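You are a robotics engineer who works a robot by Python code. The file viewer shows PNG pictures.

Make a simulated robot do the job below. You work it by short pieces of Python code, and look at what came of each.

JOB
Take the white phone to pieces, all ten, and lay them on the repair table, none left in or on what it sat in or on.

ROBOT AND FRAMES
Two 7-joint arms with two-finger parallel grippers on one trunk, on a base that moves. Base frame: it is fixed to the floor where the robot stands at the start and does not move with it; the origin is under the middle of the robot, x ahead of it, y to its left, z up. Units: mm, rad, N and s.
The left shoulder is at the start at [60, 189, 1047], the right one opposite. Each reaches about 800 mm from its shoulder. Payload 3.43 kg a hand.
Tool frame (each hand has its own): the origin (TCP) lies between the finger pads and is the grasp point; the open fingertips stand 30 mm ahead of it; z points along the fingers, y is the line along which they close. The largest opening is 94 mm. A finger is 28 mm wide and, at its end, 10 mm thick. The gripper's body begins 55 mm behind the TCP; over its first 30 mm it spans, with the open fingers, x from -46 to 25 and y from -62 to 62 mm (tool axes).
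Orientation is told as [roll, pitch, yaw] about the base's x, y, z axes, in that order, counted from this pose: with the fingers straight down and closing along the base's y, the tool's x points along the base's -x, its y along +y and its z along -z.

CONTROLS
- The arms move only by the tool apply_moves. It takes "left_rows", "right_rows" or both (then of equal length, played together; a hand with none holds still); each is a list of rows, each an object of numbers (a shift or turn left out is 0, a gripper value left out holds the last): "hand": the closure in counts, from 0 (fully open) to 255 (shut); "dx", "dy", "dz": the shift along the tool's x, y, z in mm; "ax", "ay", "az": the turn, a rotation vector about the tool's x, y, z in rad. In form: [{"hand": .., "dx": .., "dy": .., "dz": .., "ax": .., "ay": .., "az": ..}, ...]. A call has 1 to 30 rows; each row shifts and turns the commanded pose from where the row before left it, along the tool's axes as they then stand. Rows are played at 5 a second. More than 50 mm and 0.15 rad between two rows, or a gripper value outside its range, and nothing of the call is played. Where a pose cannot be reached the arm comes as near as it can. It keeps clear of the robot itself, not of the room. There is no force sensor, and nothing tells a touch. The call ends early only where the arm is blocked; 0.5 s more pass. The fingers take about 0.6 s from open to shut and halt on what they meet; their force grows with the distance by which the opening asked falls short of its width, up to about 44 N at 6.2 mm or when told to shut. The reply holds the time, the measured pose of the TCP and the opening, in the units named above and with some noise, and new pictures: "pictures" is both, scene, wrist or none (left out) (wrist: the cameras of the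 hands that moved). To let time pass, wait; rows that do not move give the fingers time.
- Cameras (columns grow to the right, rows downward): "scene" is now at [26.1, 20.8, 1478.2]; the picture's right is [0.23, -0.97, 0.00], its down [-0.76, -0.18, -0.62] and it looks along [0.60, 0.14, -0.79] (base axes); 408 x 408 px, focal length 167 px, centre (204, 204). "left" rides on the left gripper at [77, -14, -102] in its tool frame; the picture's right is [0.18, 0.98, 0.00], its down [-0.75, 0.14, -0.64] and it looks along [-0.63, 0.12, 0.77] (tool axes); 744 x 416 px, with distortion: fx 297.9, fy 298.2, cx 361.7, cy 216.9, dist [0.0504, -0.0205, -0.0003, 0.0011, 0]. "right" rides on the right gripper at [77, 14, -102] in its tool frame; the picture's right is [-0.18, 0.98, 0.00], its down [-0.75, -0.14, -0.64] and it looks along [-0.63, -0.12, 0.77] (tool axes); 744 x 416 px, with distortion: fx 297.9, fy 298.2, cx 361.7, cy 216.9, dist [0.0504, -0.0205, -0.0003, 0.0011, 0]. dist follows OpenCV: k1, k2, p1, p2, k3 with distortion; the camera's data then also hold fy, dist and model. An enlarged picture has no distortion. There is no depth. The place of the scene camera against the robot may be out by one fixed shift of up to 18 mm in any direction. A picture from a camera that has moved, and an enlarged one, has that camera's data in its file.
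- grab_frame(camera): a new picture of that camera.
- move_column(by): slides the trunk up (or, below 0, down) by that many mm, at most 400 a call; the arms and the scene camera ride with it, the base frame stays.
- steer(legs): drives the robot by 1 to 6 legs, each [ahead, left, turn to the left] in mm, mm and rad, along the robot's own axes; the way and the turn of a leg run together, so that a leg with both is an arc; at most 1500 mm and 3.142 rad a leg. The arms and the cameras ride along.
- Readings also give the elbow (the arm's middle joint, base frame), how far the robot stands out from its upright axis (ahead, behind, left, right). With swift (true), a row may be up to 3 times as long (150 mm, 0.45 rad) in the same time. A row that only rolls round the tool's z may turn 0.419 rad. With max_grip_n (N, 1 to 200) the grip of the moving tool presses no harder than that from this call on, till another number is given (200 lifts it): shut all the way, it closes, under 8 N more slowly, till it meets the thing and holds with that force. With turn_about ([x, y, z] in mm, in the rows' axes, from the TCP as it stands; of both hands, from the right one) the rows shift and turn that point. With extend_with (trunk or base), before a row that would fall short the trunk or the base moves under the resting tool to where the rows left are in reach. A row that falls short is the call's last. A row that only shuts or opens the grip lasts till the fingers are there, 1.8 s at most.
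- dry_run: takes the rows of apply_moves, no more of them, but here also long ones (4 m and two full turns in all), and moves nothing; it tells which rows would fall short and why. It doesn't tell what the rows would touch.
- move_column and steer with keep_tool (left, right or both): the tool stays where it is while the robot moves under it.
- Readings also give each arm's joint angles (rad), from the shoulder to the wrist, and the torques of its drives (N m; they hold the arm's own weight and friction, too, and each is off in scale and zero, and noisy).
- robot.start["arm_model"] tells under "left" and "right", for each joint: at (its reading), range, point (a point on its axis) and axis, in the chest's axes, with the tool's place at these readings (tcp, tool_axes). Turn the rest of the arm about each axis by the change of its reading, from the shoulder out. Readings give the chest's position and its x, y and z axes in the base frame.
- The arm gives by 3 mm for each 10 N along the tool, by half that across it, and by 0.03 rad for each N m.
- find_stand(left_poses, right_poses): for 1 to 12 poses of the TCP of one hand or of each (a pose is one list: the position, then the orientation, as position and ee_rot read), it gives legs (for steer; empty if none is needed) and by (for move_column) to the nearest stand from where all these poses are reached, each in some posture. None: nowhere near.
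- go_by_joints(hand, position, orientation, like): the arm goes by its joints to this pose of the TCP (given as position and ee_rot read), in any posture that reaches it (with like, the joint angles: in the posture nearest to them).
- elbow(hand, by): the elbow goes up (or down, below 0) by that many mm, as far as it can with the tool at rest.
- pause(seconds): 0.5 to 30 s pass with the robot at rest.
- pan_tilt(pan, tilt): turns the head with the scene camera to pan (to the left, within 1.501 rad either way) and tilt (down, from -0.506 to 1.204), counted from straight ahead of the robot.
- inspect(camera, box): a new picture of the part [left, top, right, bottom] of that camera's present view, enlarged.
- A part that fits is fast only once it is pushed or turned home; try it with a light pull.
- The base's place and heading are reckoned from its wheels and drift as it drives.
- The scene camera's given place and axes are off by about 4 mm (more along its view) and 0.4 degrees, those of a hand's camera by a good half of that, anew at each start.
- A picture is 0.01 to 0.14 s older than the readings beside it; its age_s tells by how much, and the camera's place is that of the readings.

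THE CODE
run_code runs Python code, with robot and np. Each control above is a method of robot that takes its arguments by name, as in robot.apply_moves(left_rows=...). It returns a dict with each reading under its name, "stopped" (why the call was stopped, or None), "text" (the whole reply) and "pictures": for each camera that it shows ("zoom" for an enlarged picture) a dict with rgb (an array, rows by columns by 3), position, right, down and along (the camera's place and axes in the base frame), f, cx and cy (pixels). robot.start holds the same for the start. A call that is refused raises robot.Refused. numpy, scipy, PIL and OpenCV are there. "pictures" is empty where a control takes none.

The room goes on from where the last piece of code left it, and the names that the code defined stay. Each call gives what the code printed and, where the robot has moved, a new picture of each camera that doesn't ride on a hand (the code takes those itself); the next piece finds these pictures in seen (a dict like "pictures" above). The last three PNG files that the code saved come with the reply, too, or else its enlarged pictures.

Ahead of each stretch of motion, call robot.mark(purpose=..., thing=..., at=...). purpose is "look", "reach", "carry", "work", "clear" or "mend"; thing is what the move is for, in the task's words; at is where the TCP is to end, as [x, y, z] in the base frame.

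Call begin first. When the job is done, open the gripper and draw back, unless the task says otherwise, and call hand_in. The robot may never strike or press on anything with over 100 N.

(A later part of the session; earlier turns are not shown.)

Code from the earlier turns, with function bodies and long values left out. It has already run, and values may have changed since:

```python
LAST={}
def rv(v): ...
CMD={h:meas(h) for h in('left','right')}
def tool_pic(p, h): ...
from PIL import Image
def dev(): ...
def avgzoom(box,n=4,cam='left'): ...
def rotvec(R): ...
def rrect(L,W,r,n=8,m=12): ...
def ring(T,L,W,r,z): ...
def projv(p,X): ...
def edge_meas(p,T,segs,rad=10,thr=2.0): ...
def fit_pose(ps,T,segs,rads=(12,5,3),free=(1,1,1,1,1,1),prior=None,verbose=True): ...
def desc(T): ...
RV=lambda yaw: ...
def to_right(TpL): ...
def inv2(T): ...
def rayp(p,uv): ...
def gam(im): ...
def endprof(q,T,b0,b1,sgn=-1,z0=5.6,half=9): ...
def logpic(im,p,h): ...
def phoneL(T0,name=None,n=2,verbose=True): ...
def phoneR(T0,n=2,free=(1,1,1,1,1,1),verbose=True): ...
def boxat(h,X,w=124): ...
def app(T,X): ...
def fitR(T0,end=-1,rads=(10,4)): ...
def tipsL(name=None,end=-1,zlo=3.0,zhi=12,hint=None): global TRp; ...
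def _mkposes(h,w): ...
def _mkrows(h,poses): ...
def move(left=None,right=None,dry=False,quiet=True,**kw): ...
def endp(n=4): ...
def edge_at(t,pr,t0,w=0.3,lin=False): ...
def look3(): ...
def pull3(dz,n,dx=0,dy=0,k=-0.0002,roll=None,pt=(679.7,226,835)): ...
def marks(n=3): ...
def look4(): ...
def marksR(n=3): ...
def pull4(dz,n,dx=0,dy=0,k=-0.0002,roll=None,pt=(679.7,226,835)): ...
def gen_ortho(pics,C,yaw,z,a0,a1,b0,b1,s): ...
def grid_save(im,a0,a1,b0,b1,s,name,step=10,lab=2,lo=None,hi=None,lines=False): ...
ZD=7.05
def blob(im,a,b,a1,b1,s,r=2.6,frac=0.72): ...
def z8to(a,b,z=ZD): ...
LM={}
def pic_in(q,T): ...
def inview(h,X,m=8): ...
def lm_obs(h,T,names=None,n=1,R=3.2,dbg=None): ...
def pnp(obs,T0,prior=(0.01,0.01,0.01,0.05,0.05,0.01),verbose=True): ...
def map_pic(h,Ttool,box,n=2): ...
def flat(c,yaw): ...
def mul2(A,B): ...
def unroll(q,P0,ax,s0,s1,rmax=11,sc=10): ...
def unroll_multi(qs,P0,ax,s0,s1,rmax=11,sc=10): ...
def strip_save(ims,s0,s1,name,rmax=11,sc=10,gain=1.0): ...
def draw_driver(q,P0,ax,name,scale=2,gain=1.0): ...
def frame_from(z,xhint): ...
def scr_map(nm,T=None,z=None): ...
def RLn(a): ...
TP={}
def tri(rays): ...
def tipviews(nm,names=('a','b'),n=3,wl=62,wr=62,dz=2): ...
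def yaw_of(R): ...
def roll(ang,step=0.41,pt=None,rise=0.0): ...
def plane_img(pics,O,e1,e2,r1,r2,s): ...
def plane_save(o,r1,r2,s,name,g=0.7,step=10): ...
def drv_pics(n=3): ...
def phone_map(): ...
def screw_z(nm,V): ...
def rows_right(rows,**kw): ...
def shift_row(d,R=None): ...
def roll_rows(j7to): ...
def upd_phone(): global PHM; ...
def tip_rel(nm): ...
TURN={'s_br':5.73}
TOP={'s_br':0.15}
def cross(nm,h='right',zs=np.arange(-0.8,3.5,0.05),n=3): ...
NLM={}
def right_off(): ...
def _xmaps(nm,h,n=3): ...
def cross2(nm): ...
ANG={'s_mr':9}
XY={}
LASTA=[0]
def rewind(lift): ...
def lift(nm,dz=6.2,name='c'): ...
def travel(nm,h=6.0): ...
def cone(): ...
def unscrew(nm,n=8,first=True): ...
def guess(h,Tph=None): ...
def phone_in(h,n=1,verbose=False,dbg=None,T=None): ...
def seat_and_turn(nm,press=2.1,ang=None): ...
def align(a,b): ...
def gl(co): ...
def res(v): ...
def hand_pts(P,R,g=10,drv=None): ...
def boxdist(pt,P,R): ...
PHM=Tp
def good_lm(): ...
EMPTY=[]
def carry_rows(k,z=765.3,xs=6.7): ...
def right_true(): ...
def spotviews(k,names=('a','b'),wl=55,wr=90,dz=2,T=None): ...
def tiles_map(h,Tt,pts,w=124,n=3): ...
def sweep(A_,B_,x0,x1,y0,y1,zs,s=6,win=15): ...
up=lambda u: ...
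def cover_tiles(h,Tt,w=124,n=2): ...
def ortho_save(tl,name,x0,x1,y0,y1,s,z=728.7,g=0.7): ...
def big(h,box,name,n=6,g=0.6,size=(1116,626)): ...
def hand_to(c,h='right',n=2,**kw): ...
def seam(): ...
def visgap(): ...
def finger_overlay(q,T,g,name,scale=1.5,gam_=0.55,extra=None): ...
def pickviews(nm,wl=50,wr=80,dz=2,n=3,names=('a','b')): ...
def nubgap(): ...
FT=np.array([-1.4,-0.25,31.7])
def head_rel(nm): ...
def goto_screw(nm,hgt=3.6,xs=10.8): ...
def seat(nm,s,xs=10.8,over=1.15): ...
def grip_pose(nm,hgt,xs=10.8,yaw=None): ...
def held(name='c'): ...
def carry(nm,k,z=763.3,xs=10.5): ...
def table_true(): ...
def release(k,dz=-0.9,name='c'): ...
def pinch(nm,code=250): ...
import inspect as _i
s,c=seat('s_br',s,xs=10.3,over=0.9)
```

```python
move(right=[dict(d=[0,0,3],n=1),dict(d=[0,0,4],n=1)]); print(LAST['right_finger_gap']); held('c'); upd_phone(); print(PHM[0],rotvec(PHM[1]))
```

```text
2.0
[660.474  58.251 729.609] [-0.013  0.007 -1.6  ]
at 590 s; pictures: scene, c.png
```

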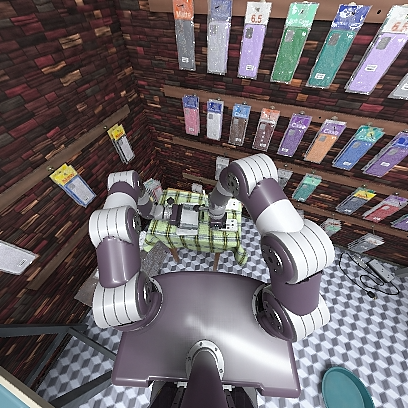

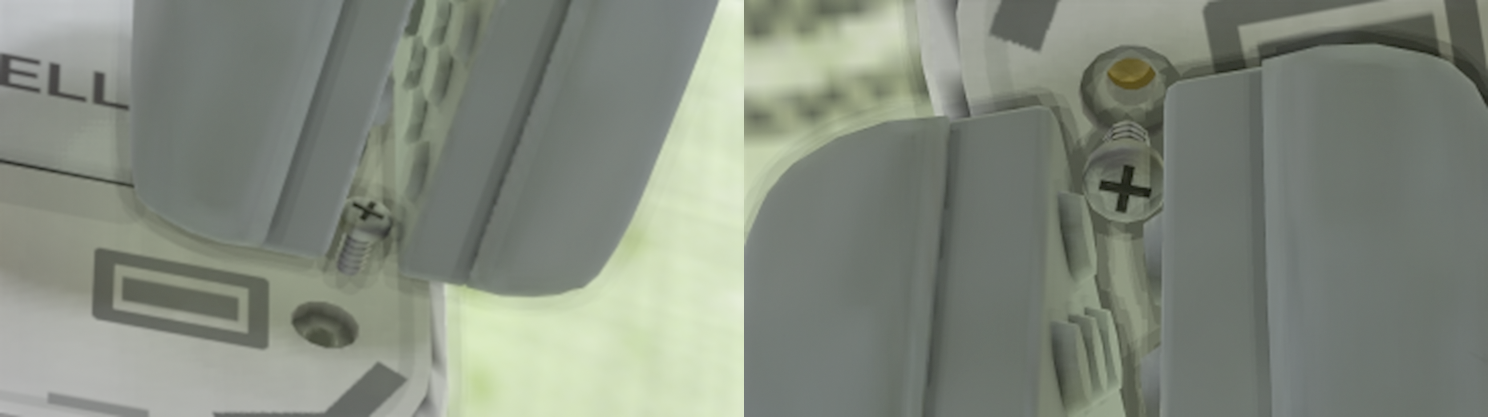

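```python
EMPTY.append('s_br'); r=carry('s_br',3,xs=10.8); print(LAST['right_finger_gap'], dev())
o=spotviews(3,T=table_true())
```

```text
2.0 {'left': array([-0.1, -0.8, -1.8]), 'right': array([ 0.99, -1.  ,  0.3 ])}
at 592 s; pictures: scene, a.png, b.png
```

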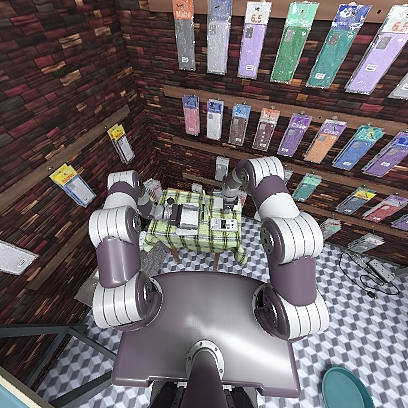

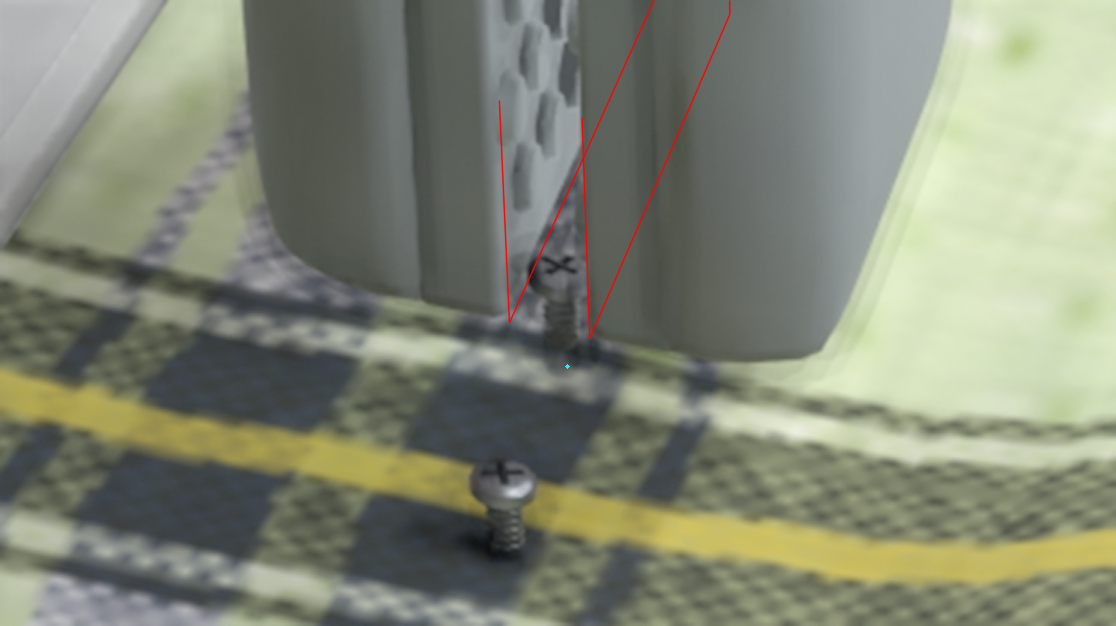

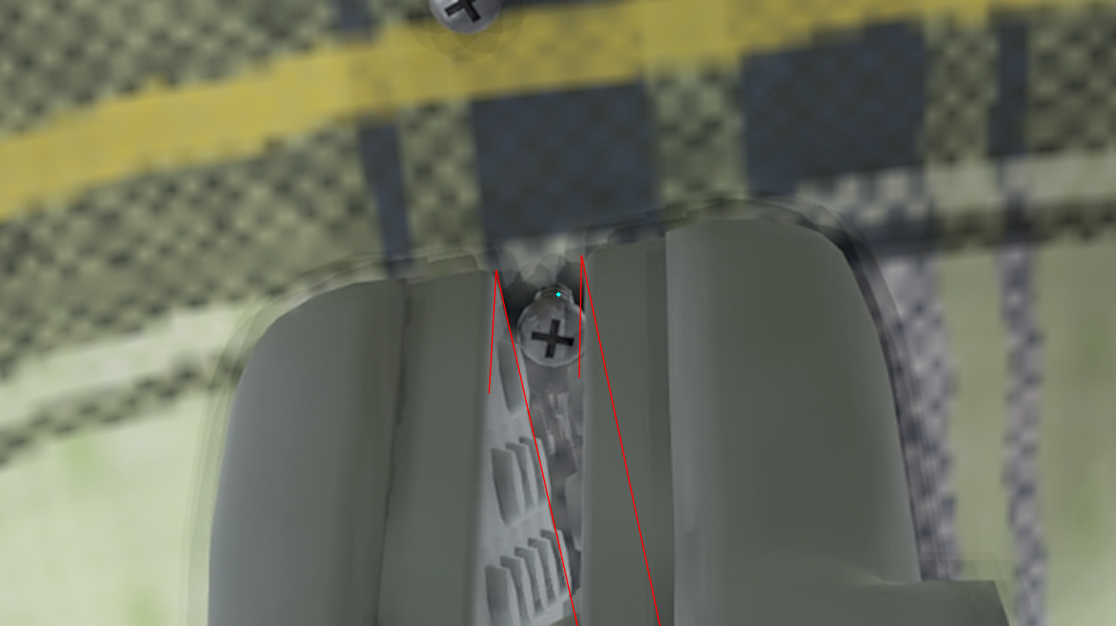

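```python
release(3,dz=-0.8)
```

```text
released 8.6
at 593 s; pictures: scene, c.png
```

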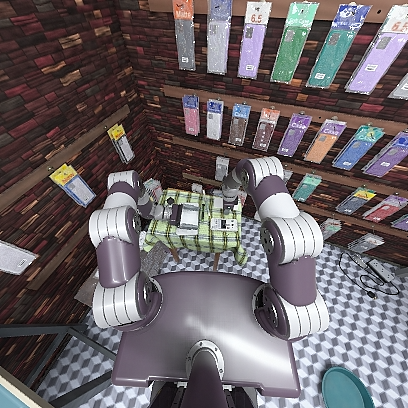

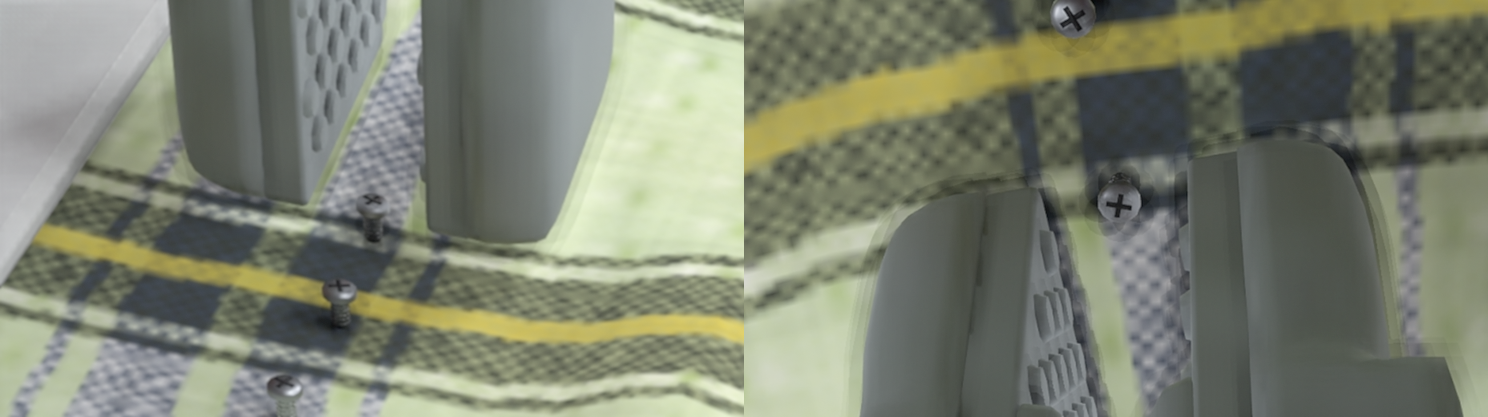

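```python
s,c=goto_screw('s_mr',xs=10.5); V=pickviews('s_mr')
```

```text
s_mr [ 9.12 -0.01  3.35] {'z': 0.52, 'ab': [0.27, 0.03], 'ang': 60, 'score': 1.25, 'sl': 0.74} {'right': 5, 'left': 10} gap 8.6 [ 0.184 -1.869  0.6  ]
s_mr hole from the fingertips centre [ 9.39 -0.04  3.35] gap 8.6 {'right': 5, 'left': 10}
at 594 s; pictures: scene, a.png, b.png
```

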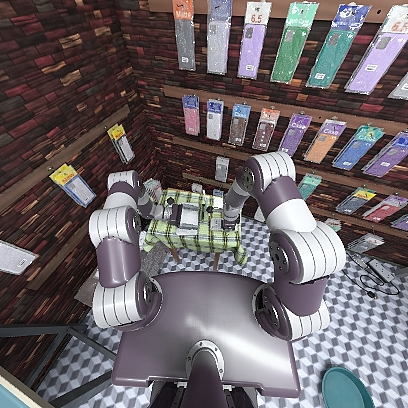

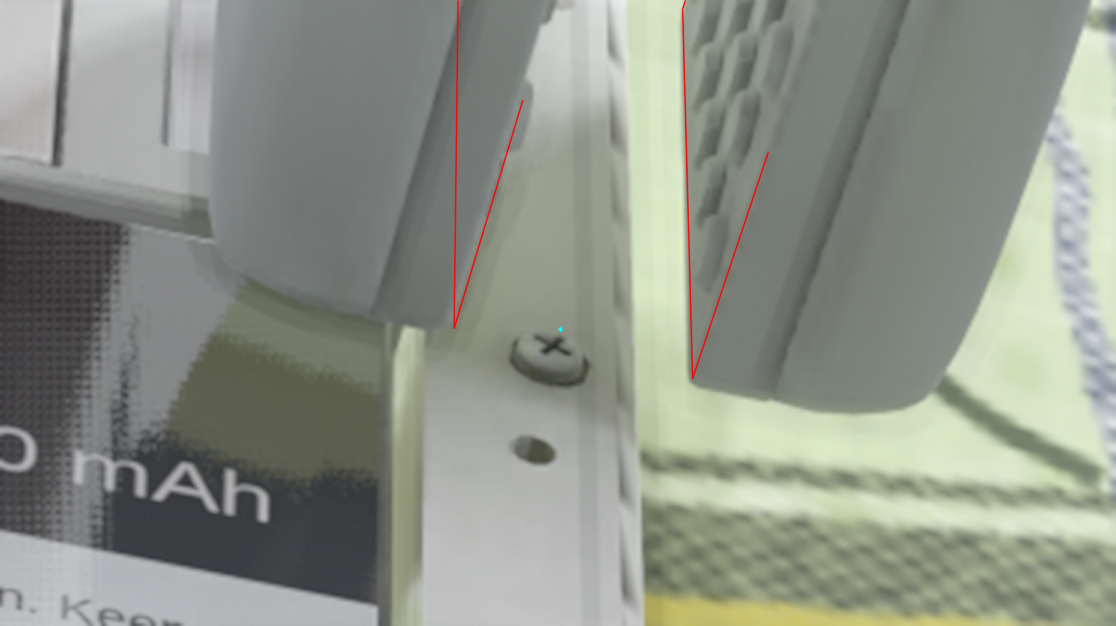

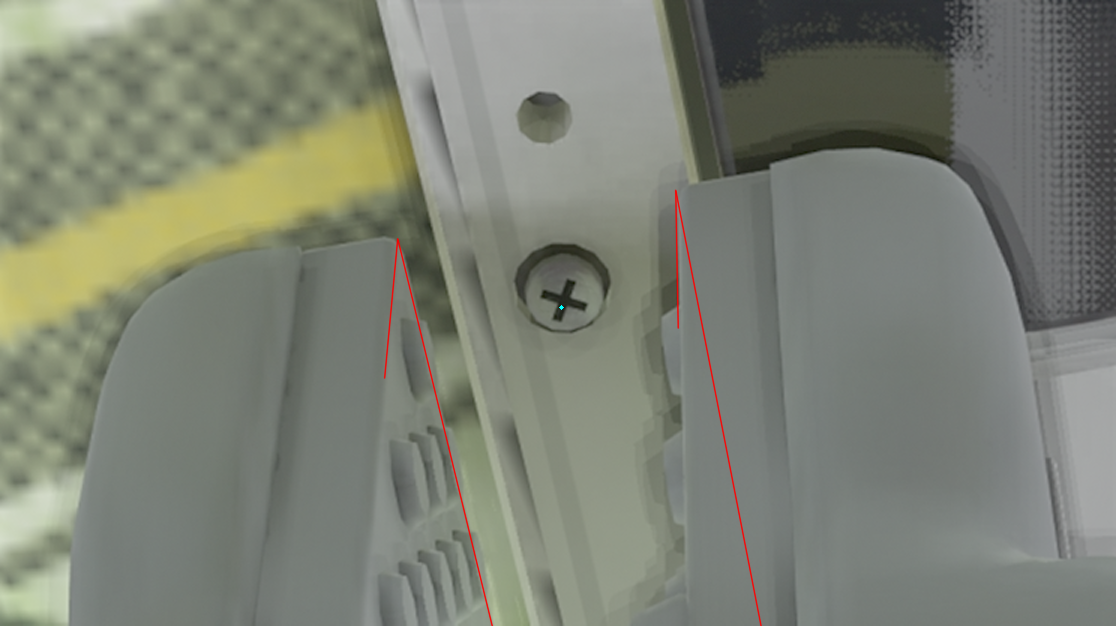

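```python
s,c=seat('s_mr',s,xs=10.0,over=1.0); V=pickviews('s_mr')
```

```text
seated [10.27 -0.11  0.77] {'z': 1.04, 'ab': [0.27, 0.1], 'ang': 60, 'score': 1.28, 'sl': 0.72} deck moved [-0.22  0.05 -0.65]
s_mr hole from the fingertips centre [10.54 -0.22  0.77] gap 8.5 {'right': 5, 'left': 10}
at 595 s; pictures: scene, a.png, b.png
```

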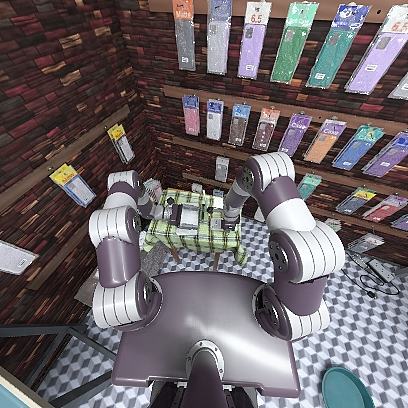

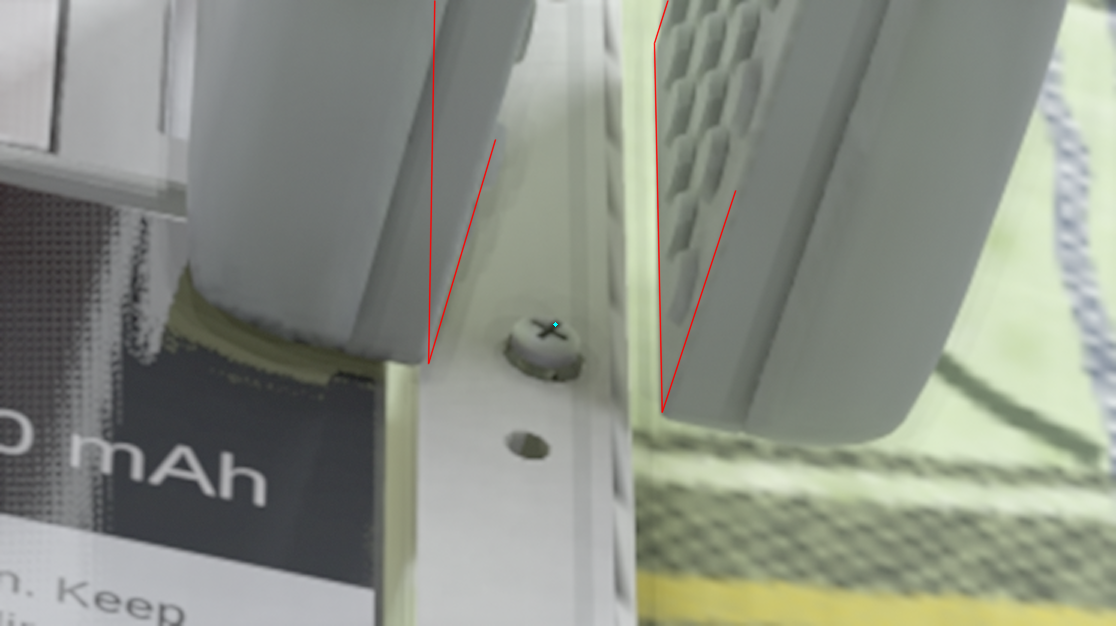

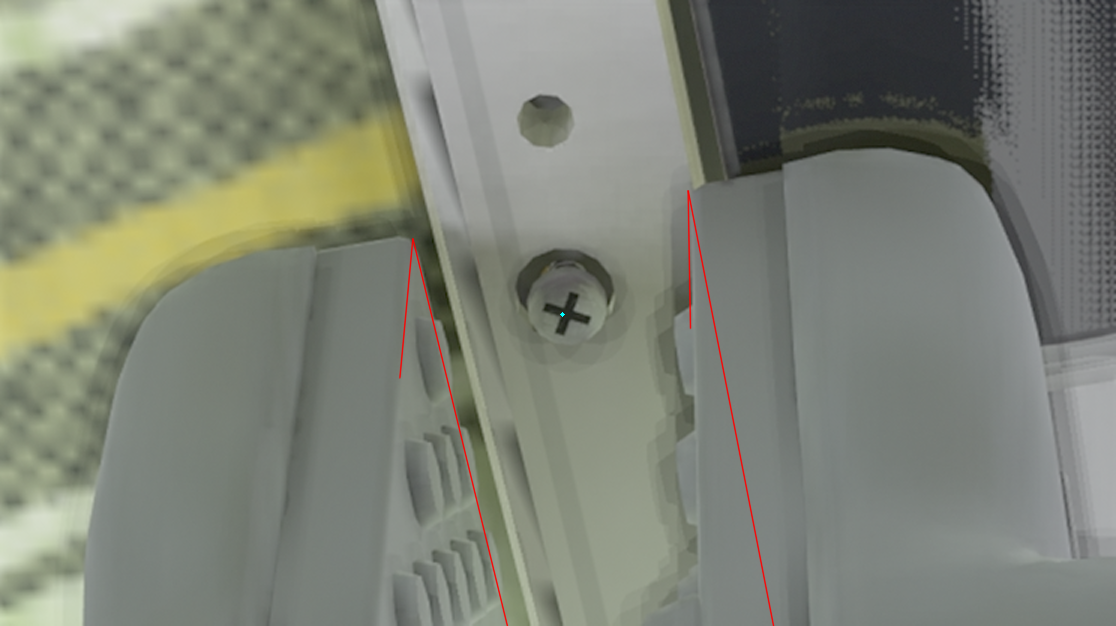

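```python
T0=TP['left']; move(right=[dict(d=[0,0,-0.9],n=1)]); s,c=head_rel('s_mr'); D=mul2(inv2(T0),TP['left']); X=np.r_[LM['s_mr'],ZD]
print(np.round(s,2),c,np.round(app(D,X)-X,2)); V=pickviews('s_mr')
```

```text
[10.27 -0.12  0.76] {'z': 1.04, 'ab': [0.27, 0.1], 'ang': 60, 'score': 1.26, 'sl': 0.72} [ 0.32  0.24 -0.09]
s_mr hole from the fingertips centre [10.54 -0.22  0.77] gap 8.5 {'right': 5, 'left': 10}
at 595 s; pictures: scene, a.png, b.png
```

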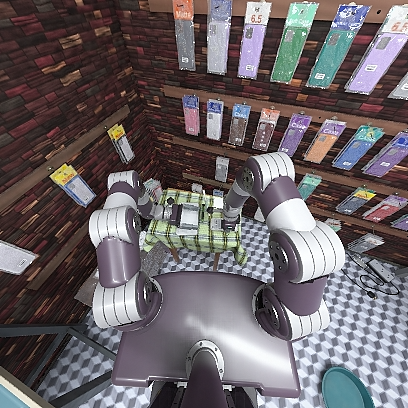

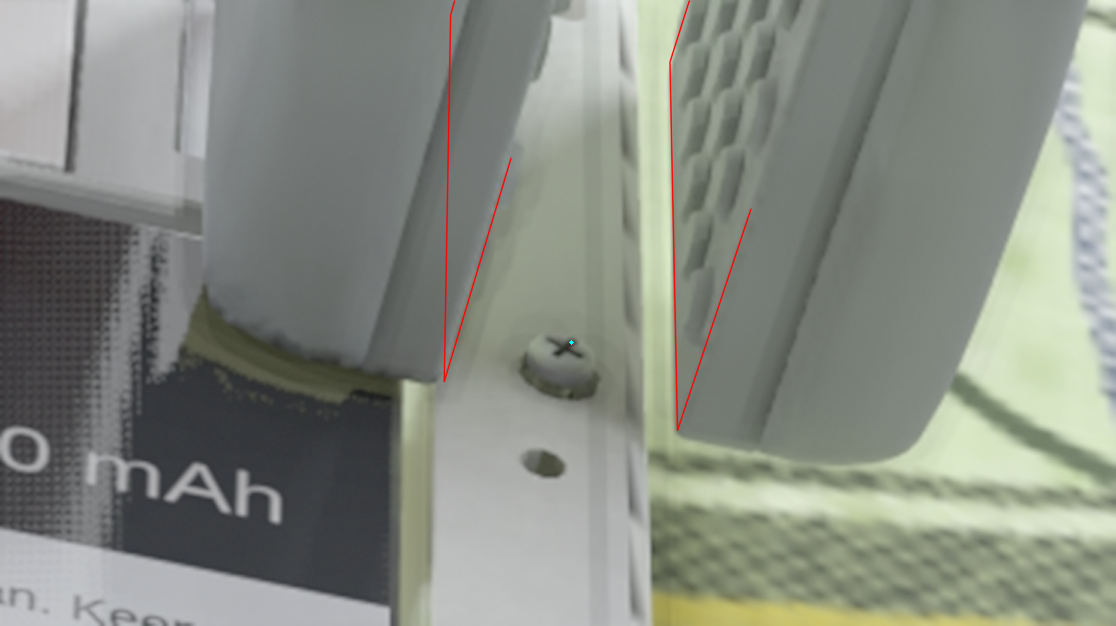

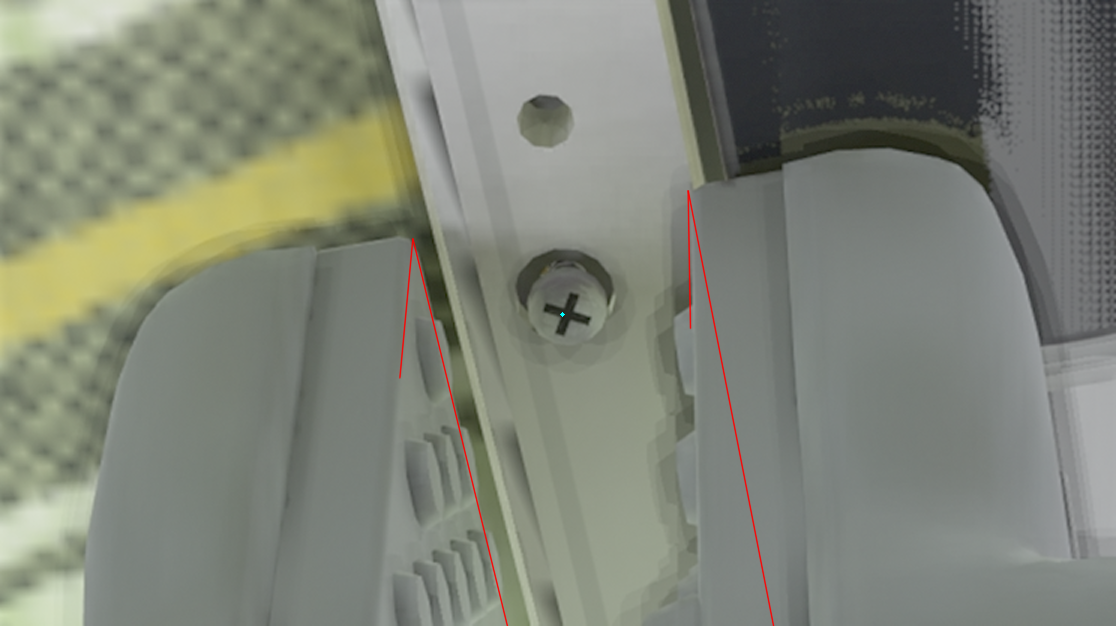

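```python
def phpic(h,X,w=150,n=3):
    im,p=avgzoom(boxat(h,app(TP[h],np.array(X,float)),w=w),n,h); q=tool_pic(p,h); q['rgb']=im; return pic_in(q,TP[h])
ql=phpic('left',[-12,-10,ZD],w=150); qr=phpic('right',[-12,-10,ZD],w=220)
ol=gen_ortho([ql],(-12,-12),0,ZD,-20,20,-22,22,12); orr=gen_ortho([qr],(-12,-12),0,ZD,-20,20,-22,22,12)
Image.fromarray(np.clip(np.hstack([ol,orr]),0,255).astype(np.uint8)).save('a.png')
```

```text
at 595 s; pictures: a.png
```

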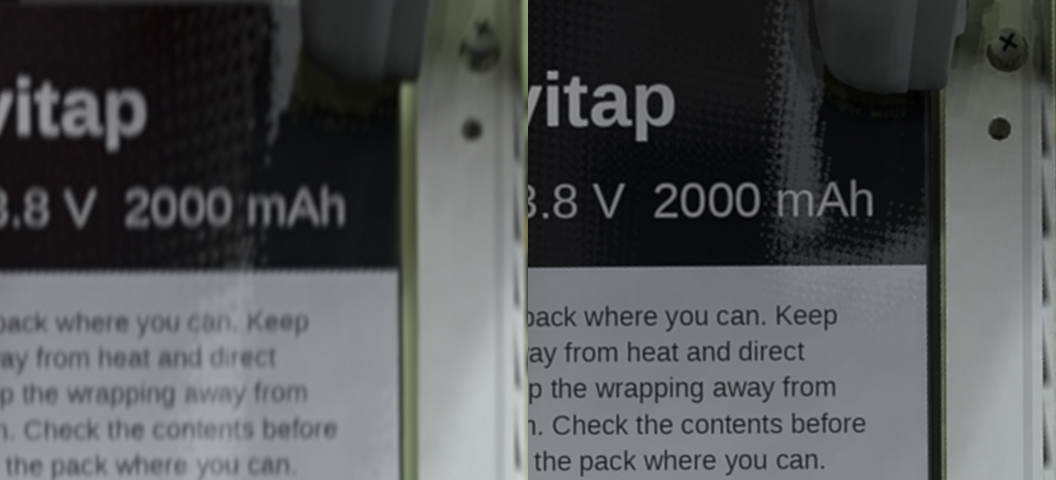

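```python
robot.mark(purpose='work',thing='screw mr: pinch and lift out',at=[float(v) for v in CMD['right'][0]+[0,0,7.5]])
pinch('s_mr'); V=pickviews('s_mr'); print(cross2('s_mr'))
```

```text
pinch 2.1 1.68
s_mr hole from the fingertips centre [10.53 -0.19  0.68] gap 2.1 {'right': 6, 'left': 10}
{'z': 1.26, 'ab': [0.01, 0.22], 'ang': 69, 'score': 1.22, 'sl': 0.73}
at 596 s; pictures: scene, a.png, b.png
```

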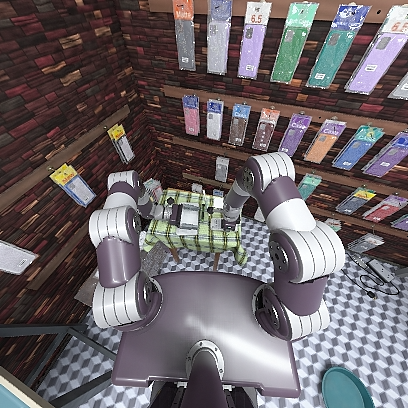

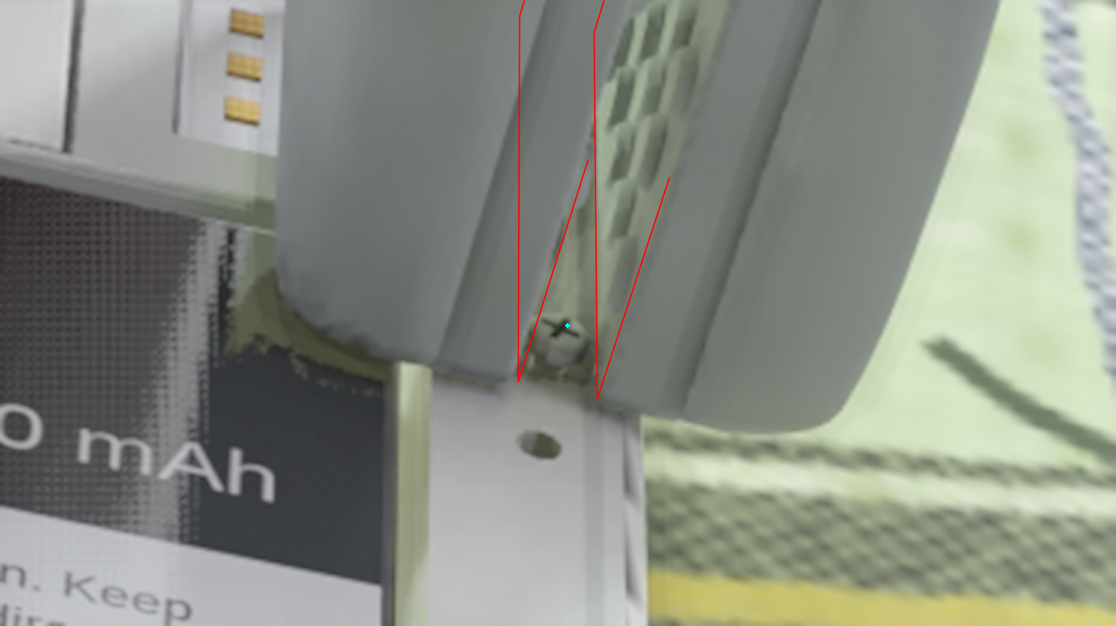

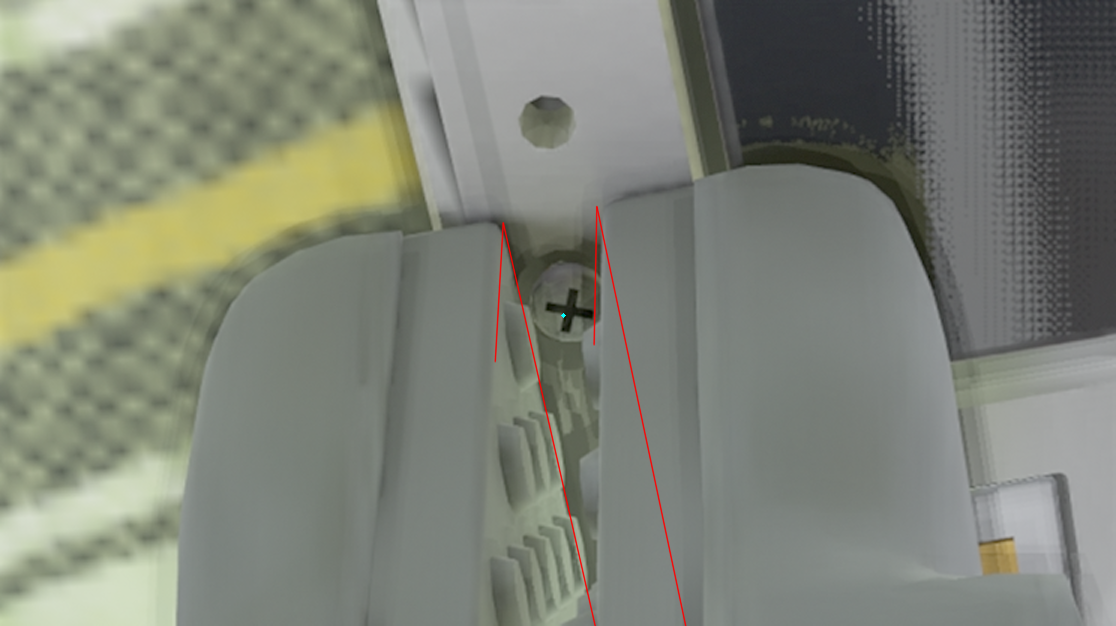

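```python
move(right=[dict(d=[0,0,3.5],n=1),dict(d=[0,0,4.3],n=1)]); print(LAST['right_finger_gap']); held('c'); upd_phone(); print(PHM[0],rotvec(PHM[1]))
```

```text
1.2
[660.658  58.283 729.258] [-0.006 -0.001 -1.606]
at 597 s; pictures: scene, c.png
```

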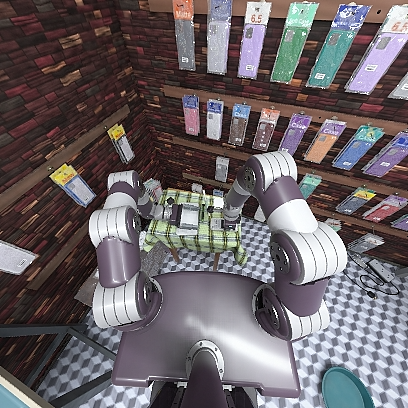

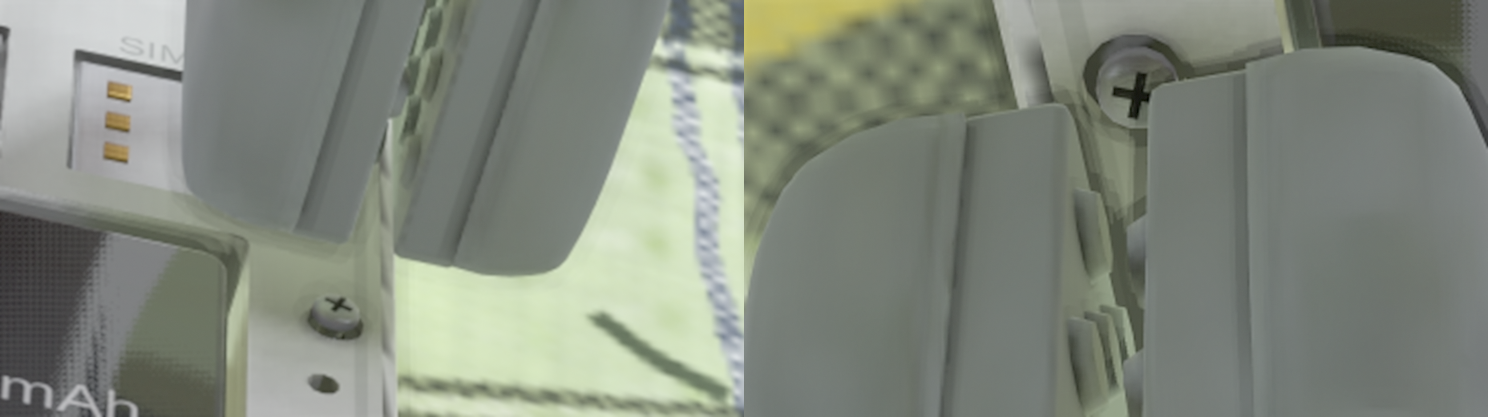

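```python
s,c=head_rel('s_mr'); print(np.round(s,2),c); print(rotvec(TP['right'][1].T@RV(0).T), TP['right'])
V=tipviews('s_mr',wl=40,wr=50,dz=1,n=4)
print(ANG, XY, LASTA, TURN, TOP)
```

```text
[11.13  0.33  6.93] {'z': 1.2, 'ab': [-0.08, 0.15], 'ang': 69, 'score': 1.21, 'sl': 0.79}
[0.003 0.008 0.001] (array([13.219, 29.918, 45.802]), array([[-1.   , -0.001,  0.008],
       [-0.001,  1.   ,  0.003],
       [-0.008,  0.003, -1.   ]]))
{'s_mr': 60, 's_tr': 18, 's_tl': 51, 's_ml': 60, 's_bl': 24} {'s_mr': [0.02, 0.15], 's_tr': array([ 0.14, -0.2 ]), 's_tl': array([ 0.2, -0.2]), 's_ml': array([ 0.17, -0.12]), 's_bl': array([0.25, 0.12])} [5.888] {'s_br': 40.55, 's_mr': 46.251999999999995, 's_tr': 44.431999999999995, 's_tl': 41.019, 's_ml': 35.223, 's_bl': 35.19} {'s_br': 1.8, 's_mr': 1.42, 's_tr': 1.58, 's_tl': 1.58, 's_ml': np.float64(1.4508333333333332), 's_bl': np.float64(1.4919166666666666)}
at 597 s; pictures: a.png, b.png
```

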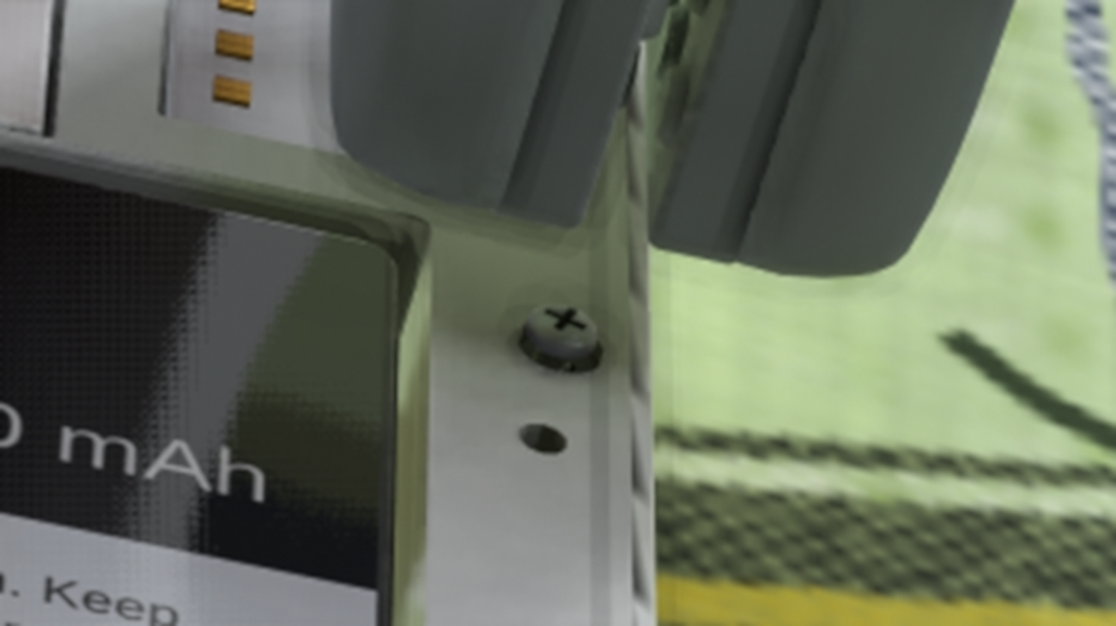

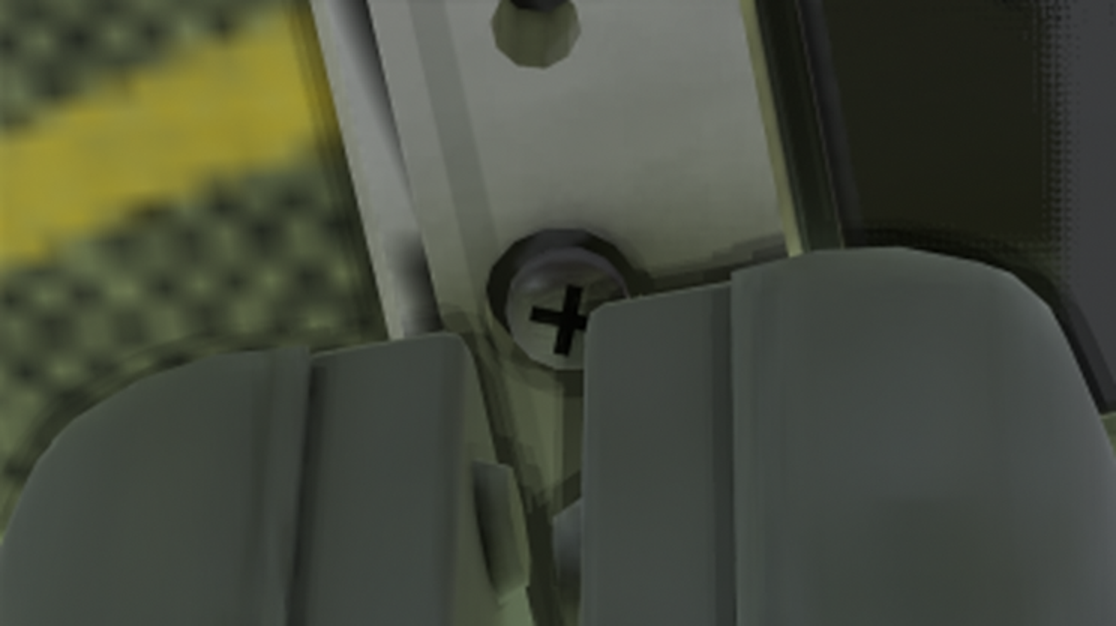

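```python
P,R=CMD['right']; Q=FT+[10.3,0,0]; Rn=R@rv([0,-0.035,0])
Pn=P+R@Q-Rn@Q+R@np.array([s[0]-10.2,s[1],s[2]-2.8])
robot.mark(purpose='mend',thing='screw mr: pinch it again, deeper',at=[float(v) for v in Pn-[0,0,3]])
move(right=[dict(p=(P+Pn)/2,R=Rn,gap=7.7,n=1),dict(p=Pn,n=2)])
s,c=head_rel('s_mr'); print(np.round(s,2),c,LAST['right_finger_gap'],NLM,rotvec(TP['right'][1].T@RV(0).T)); V=pickviews('s_mr')
```

```text
[ 9.9  -0.58  3.27] {'z': 1.22, 'ab': [-0.12, 0.17], 'ang': 69, 'score': 1.3, 'sl': 0.75} 8.5 {'right': 5, 'left': 10} [-0.002 -0.023  0.001]
s_mr hole from the fingertips centre [ 9.78 -0.75  3.28] gap 8.5 {'right': 5, 'left': 10}
at 598 s; pictures: scene, a.png, b.png
```

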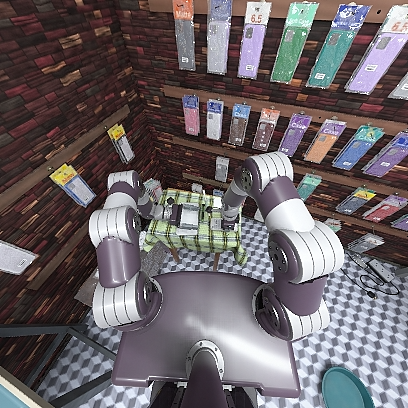

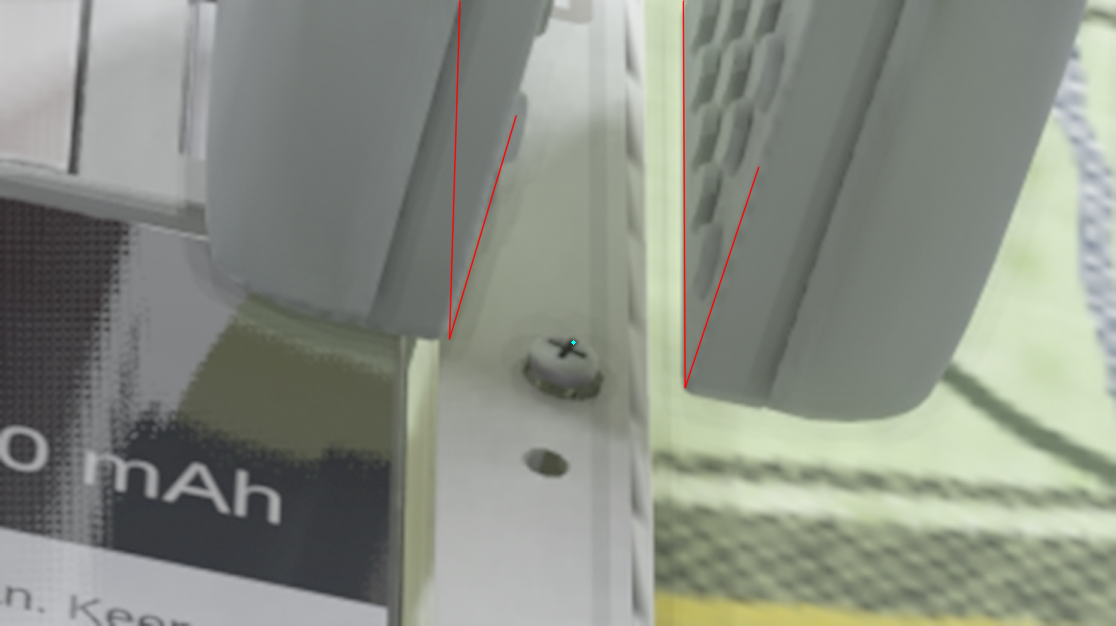

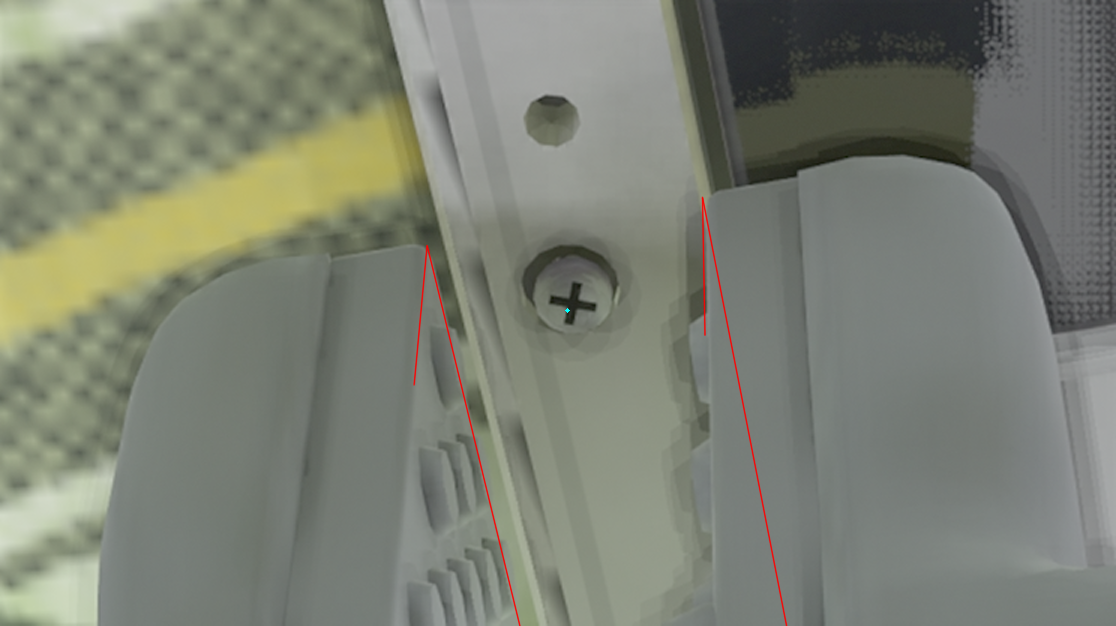

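```python
s,c=seat('s_mr',s,xs=9.9,over=0.6); print(rotvec(TP['right'][1].T@RV(0).T)); V=pickviews('s_mr')
```

```text
seated [9.98 0.02 0.79] {'z': 1.32, 'ab': [0.02, 0.09], 'ang': 69, 'score': 1.26, 'sl': 0.79} deck moved [-0.27  0.2  -0.45]
[-0.012 -0.021  0.004]
s_mr hole from the fingertips centre [10.   -0.07  0.79] gap 8.5 {'right': 5, 'left': 10}
at 599 s; pictures: scene, a.png, b.png
```

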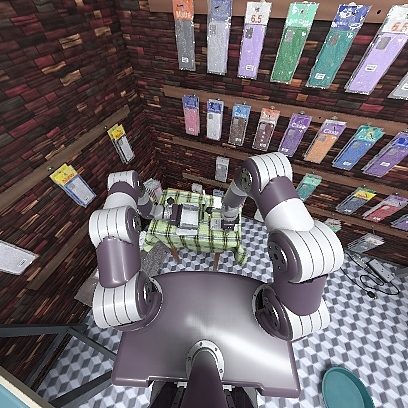

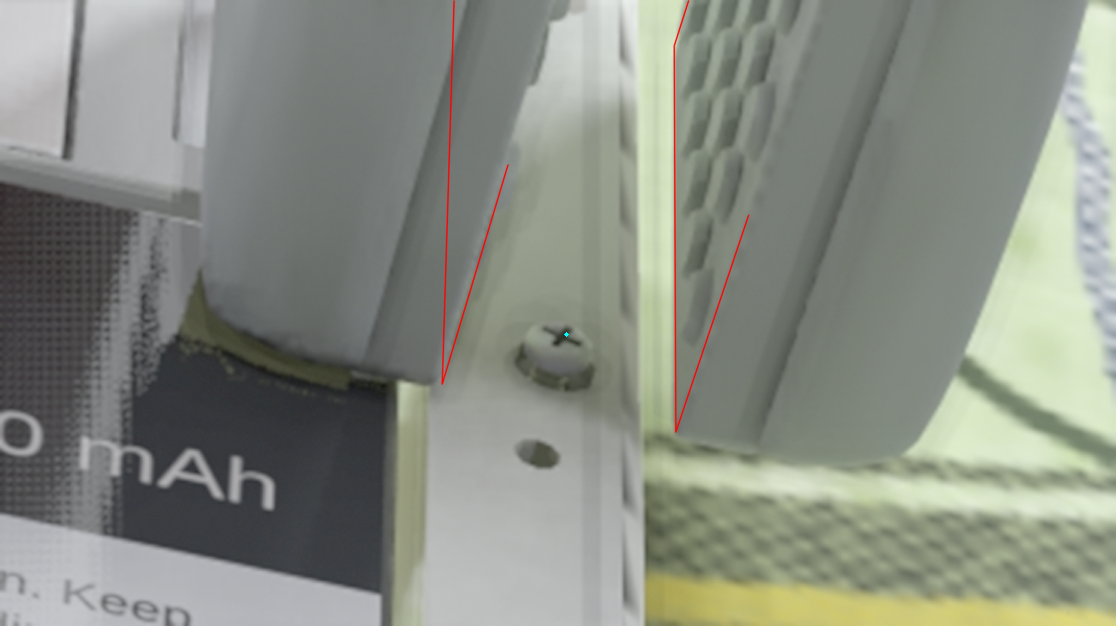

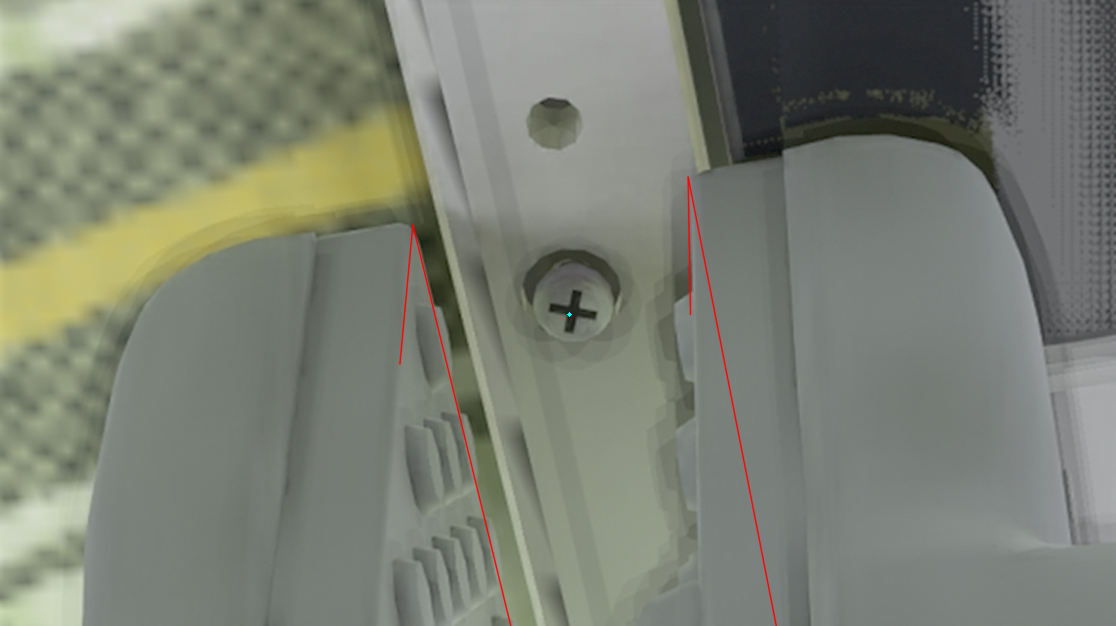

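```python
pinch('s_mr'); s0,c0=head_rel('s_mr'); print(np.round(s0,2),c0); T0=TP['left']
move(right=[dict(d=[0,0,1.2],n=1),dict(d=[0,0,1.3],n=1)])
s,c=head_rel('s_mr'); D=mul2(inv2(T0),TP['left']); X=np.r_[LM['s_mr'],ZD]
print(np.round(s,2),c,'deck moved',np.round(app(D,X)-X,2),LAST['right_finger_gap']); V=pickviews('s_mr')
```

```text
pinch 2.3 1.76
[9.88 0.06 0.79] {'z': 1.32, 'ab': [-0.09, -0.06], 'ang': 69, 'score': 1.06, 'sl': 0.72}
[9.77 0.14 2.04] {'z': 1.36, 'ab': [-0.16, -0.22], 'ang': 72, 'score': 0.86, 'sl': 0.65} deck moved [-0.58  0.12  0.24] 1.0
s_mr hole from the fingertips centre [9.61 0.36 2.04] gap 1.0 {'right': 6, 'left': 10}
at 601 s; pictures: scene, a.png, b.png
```

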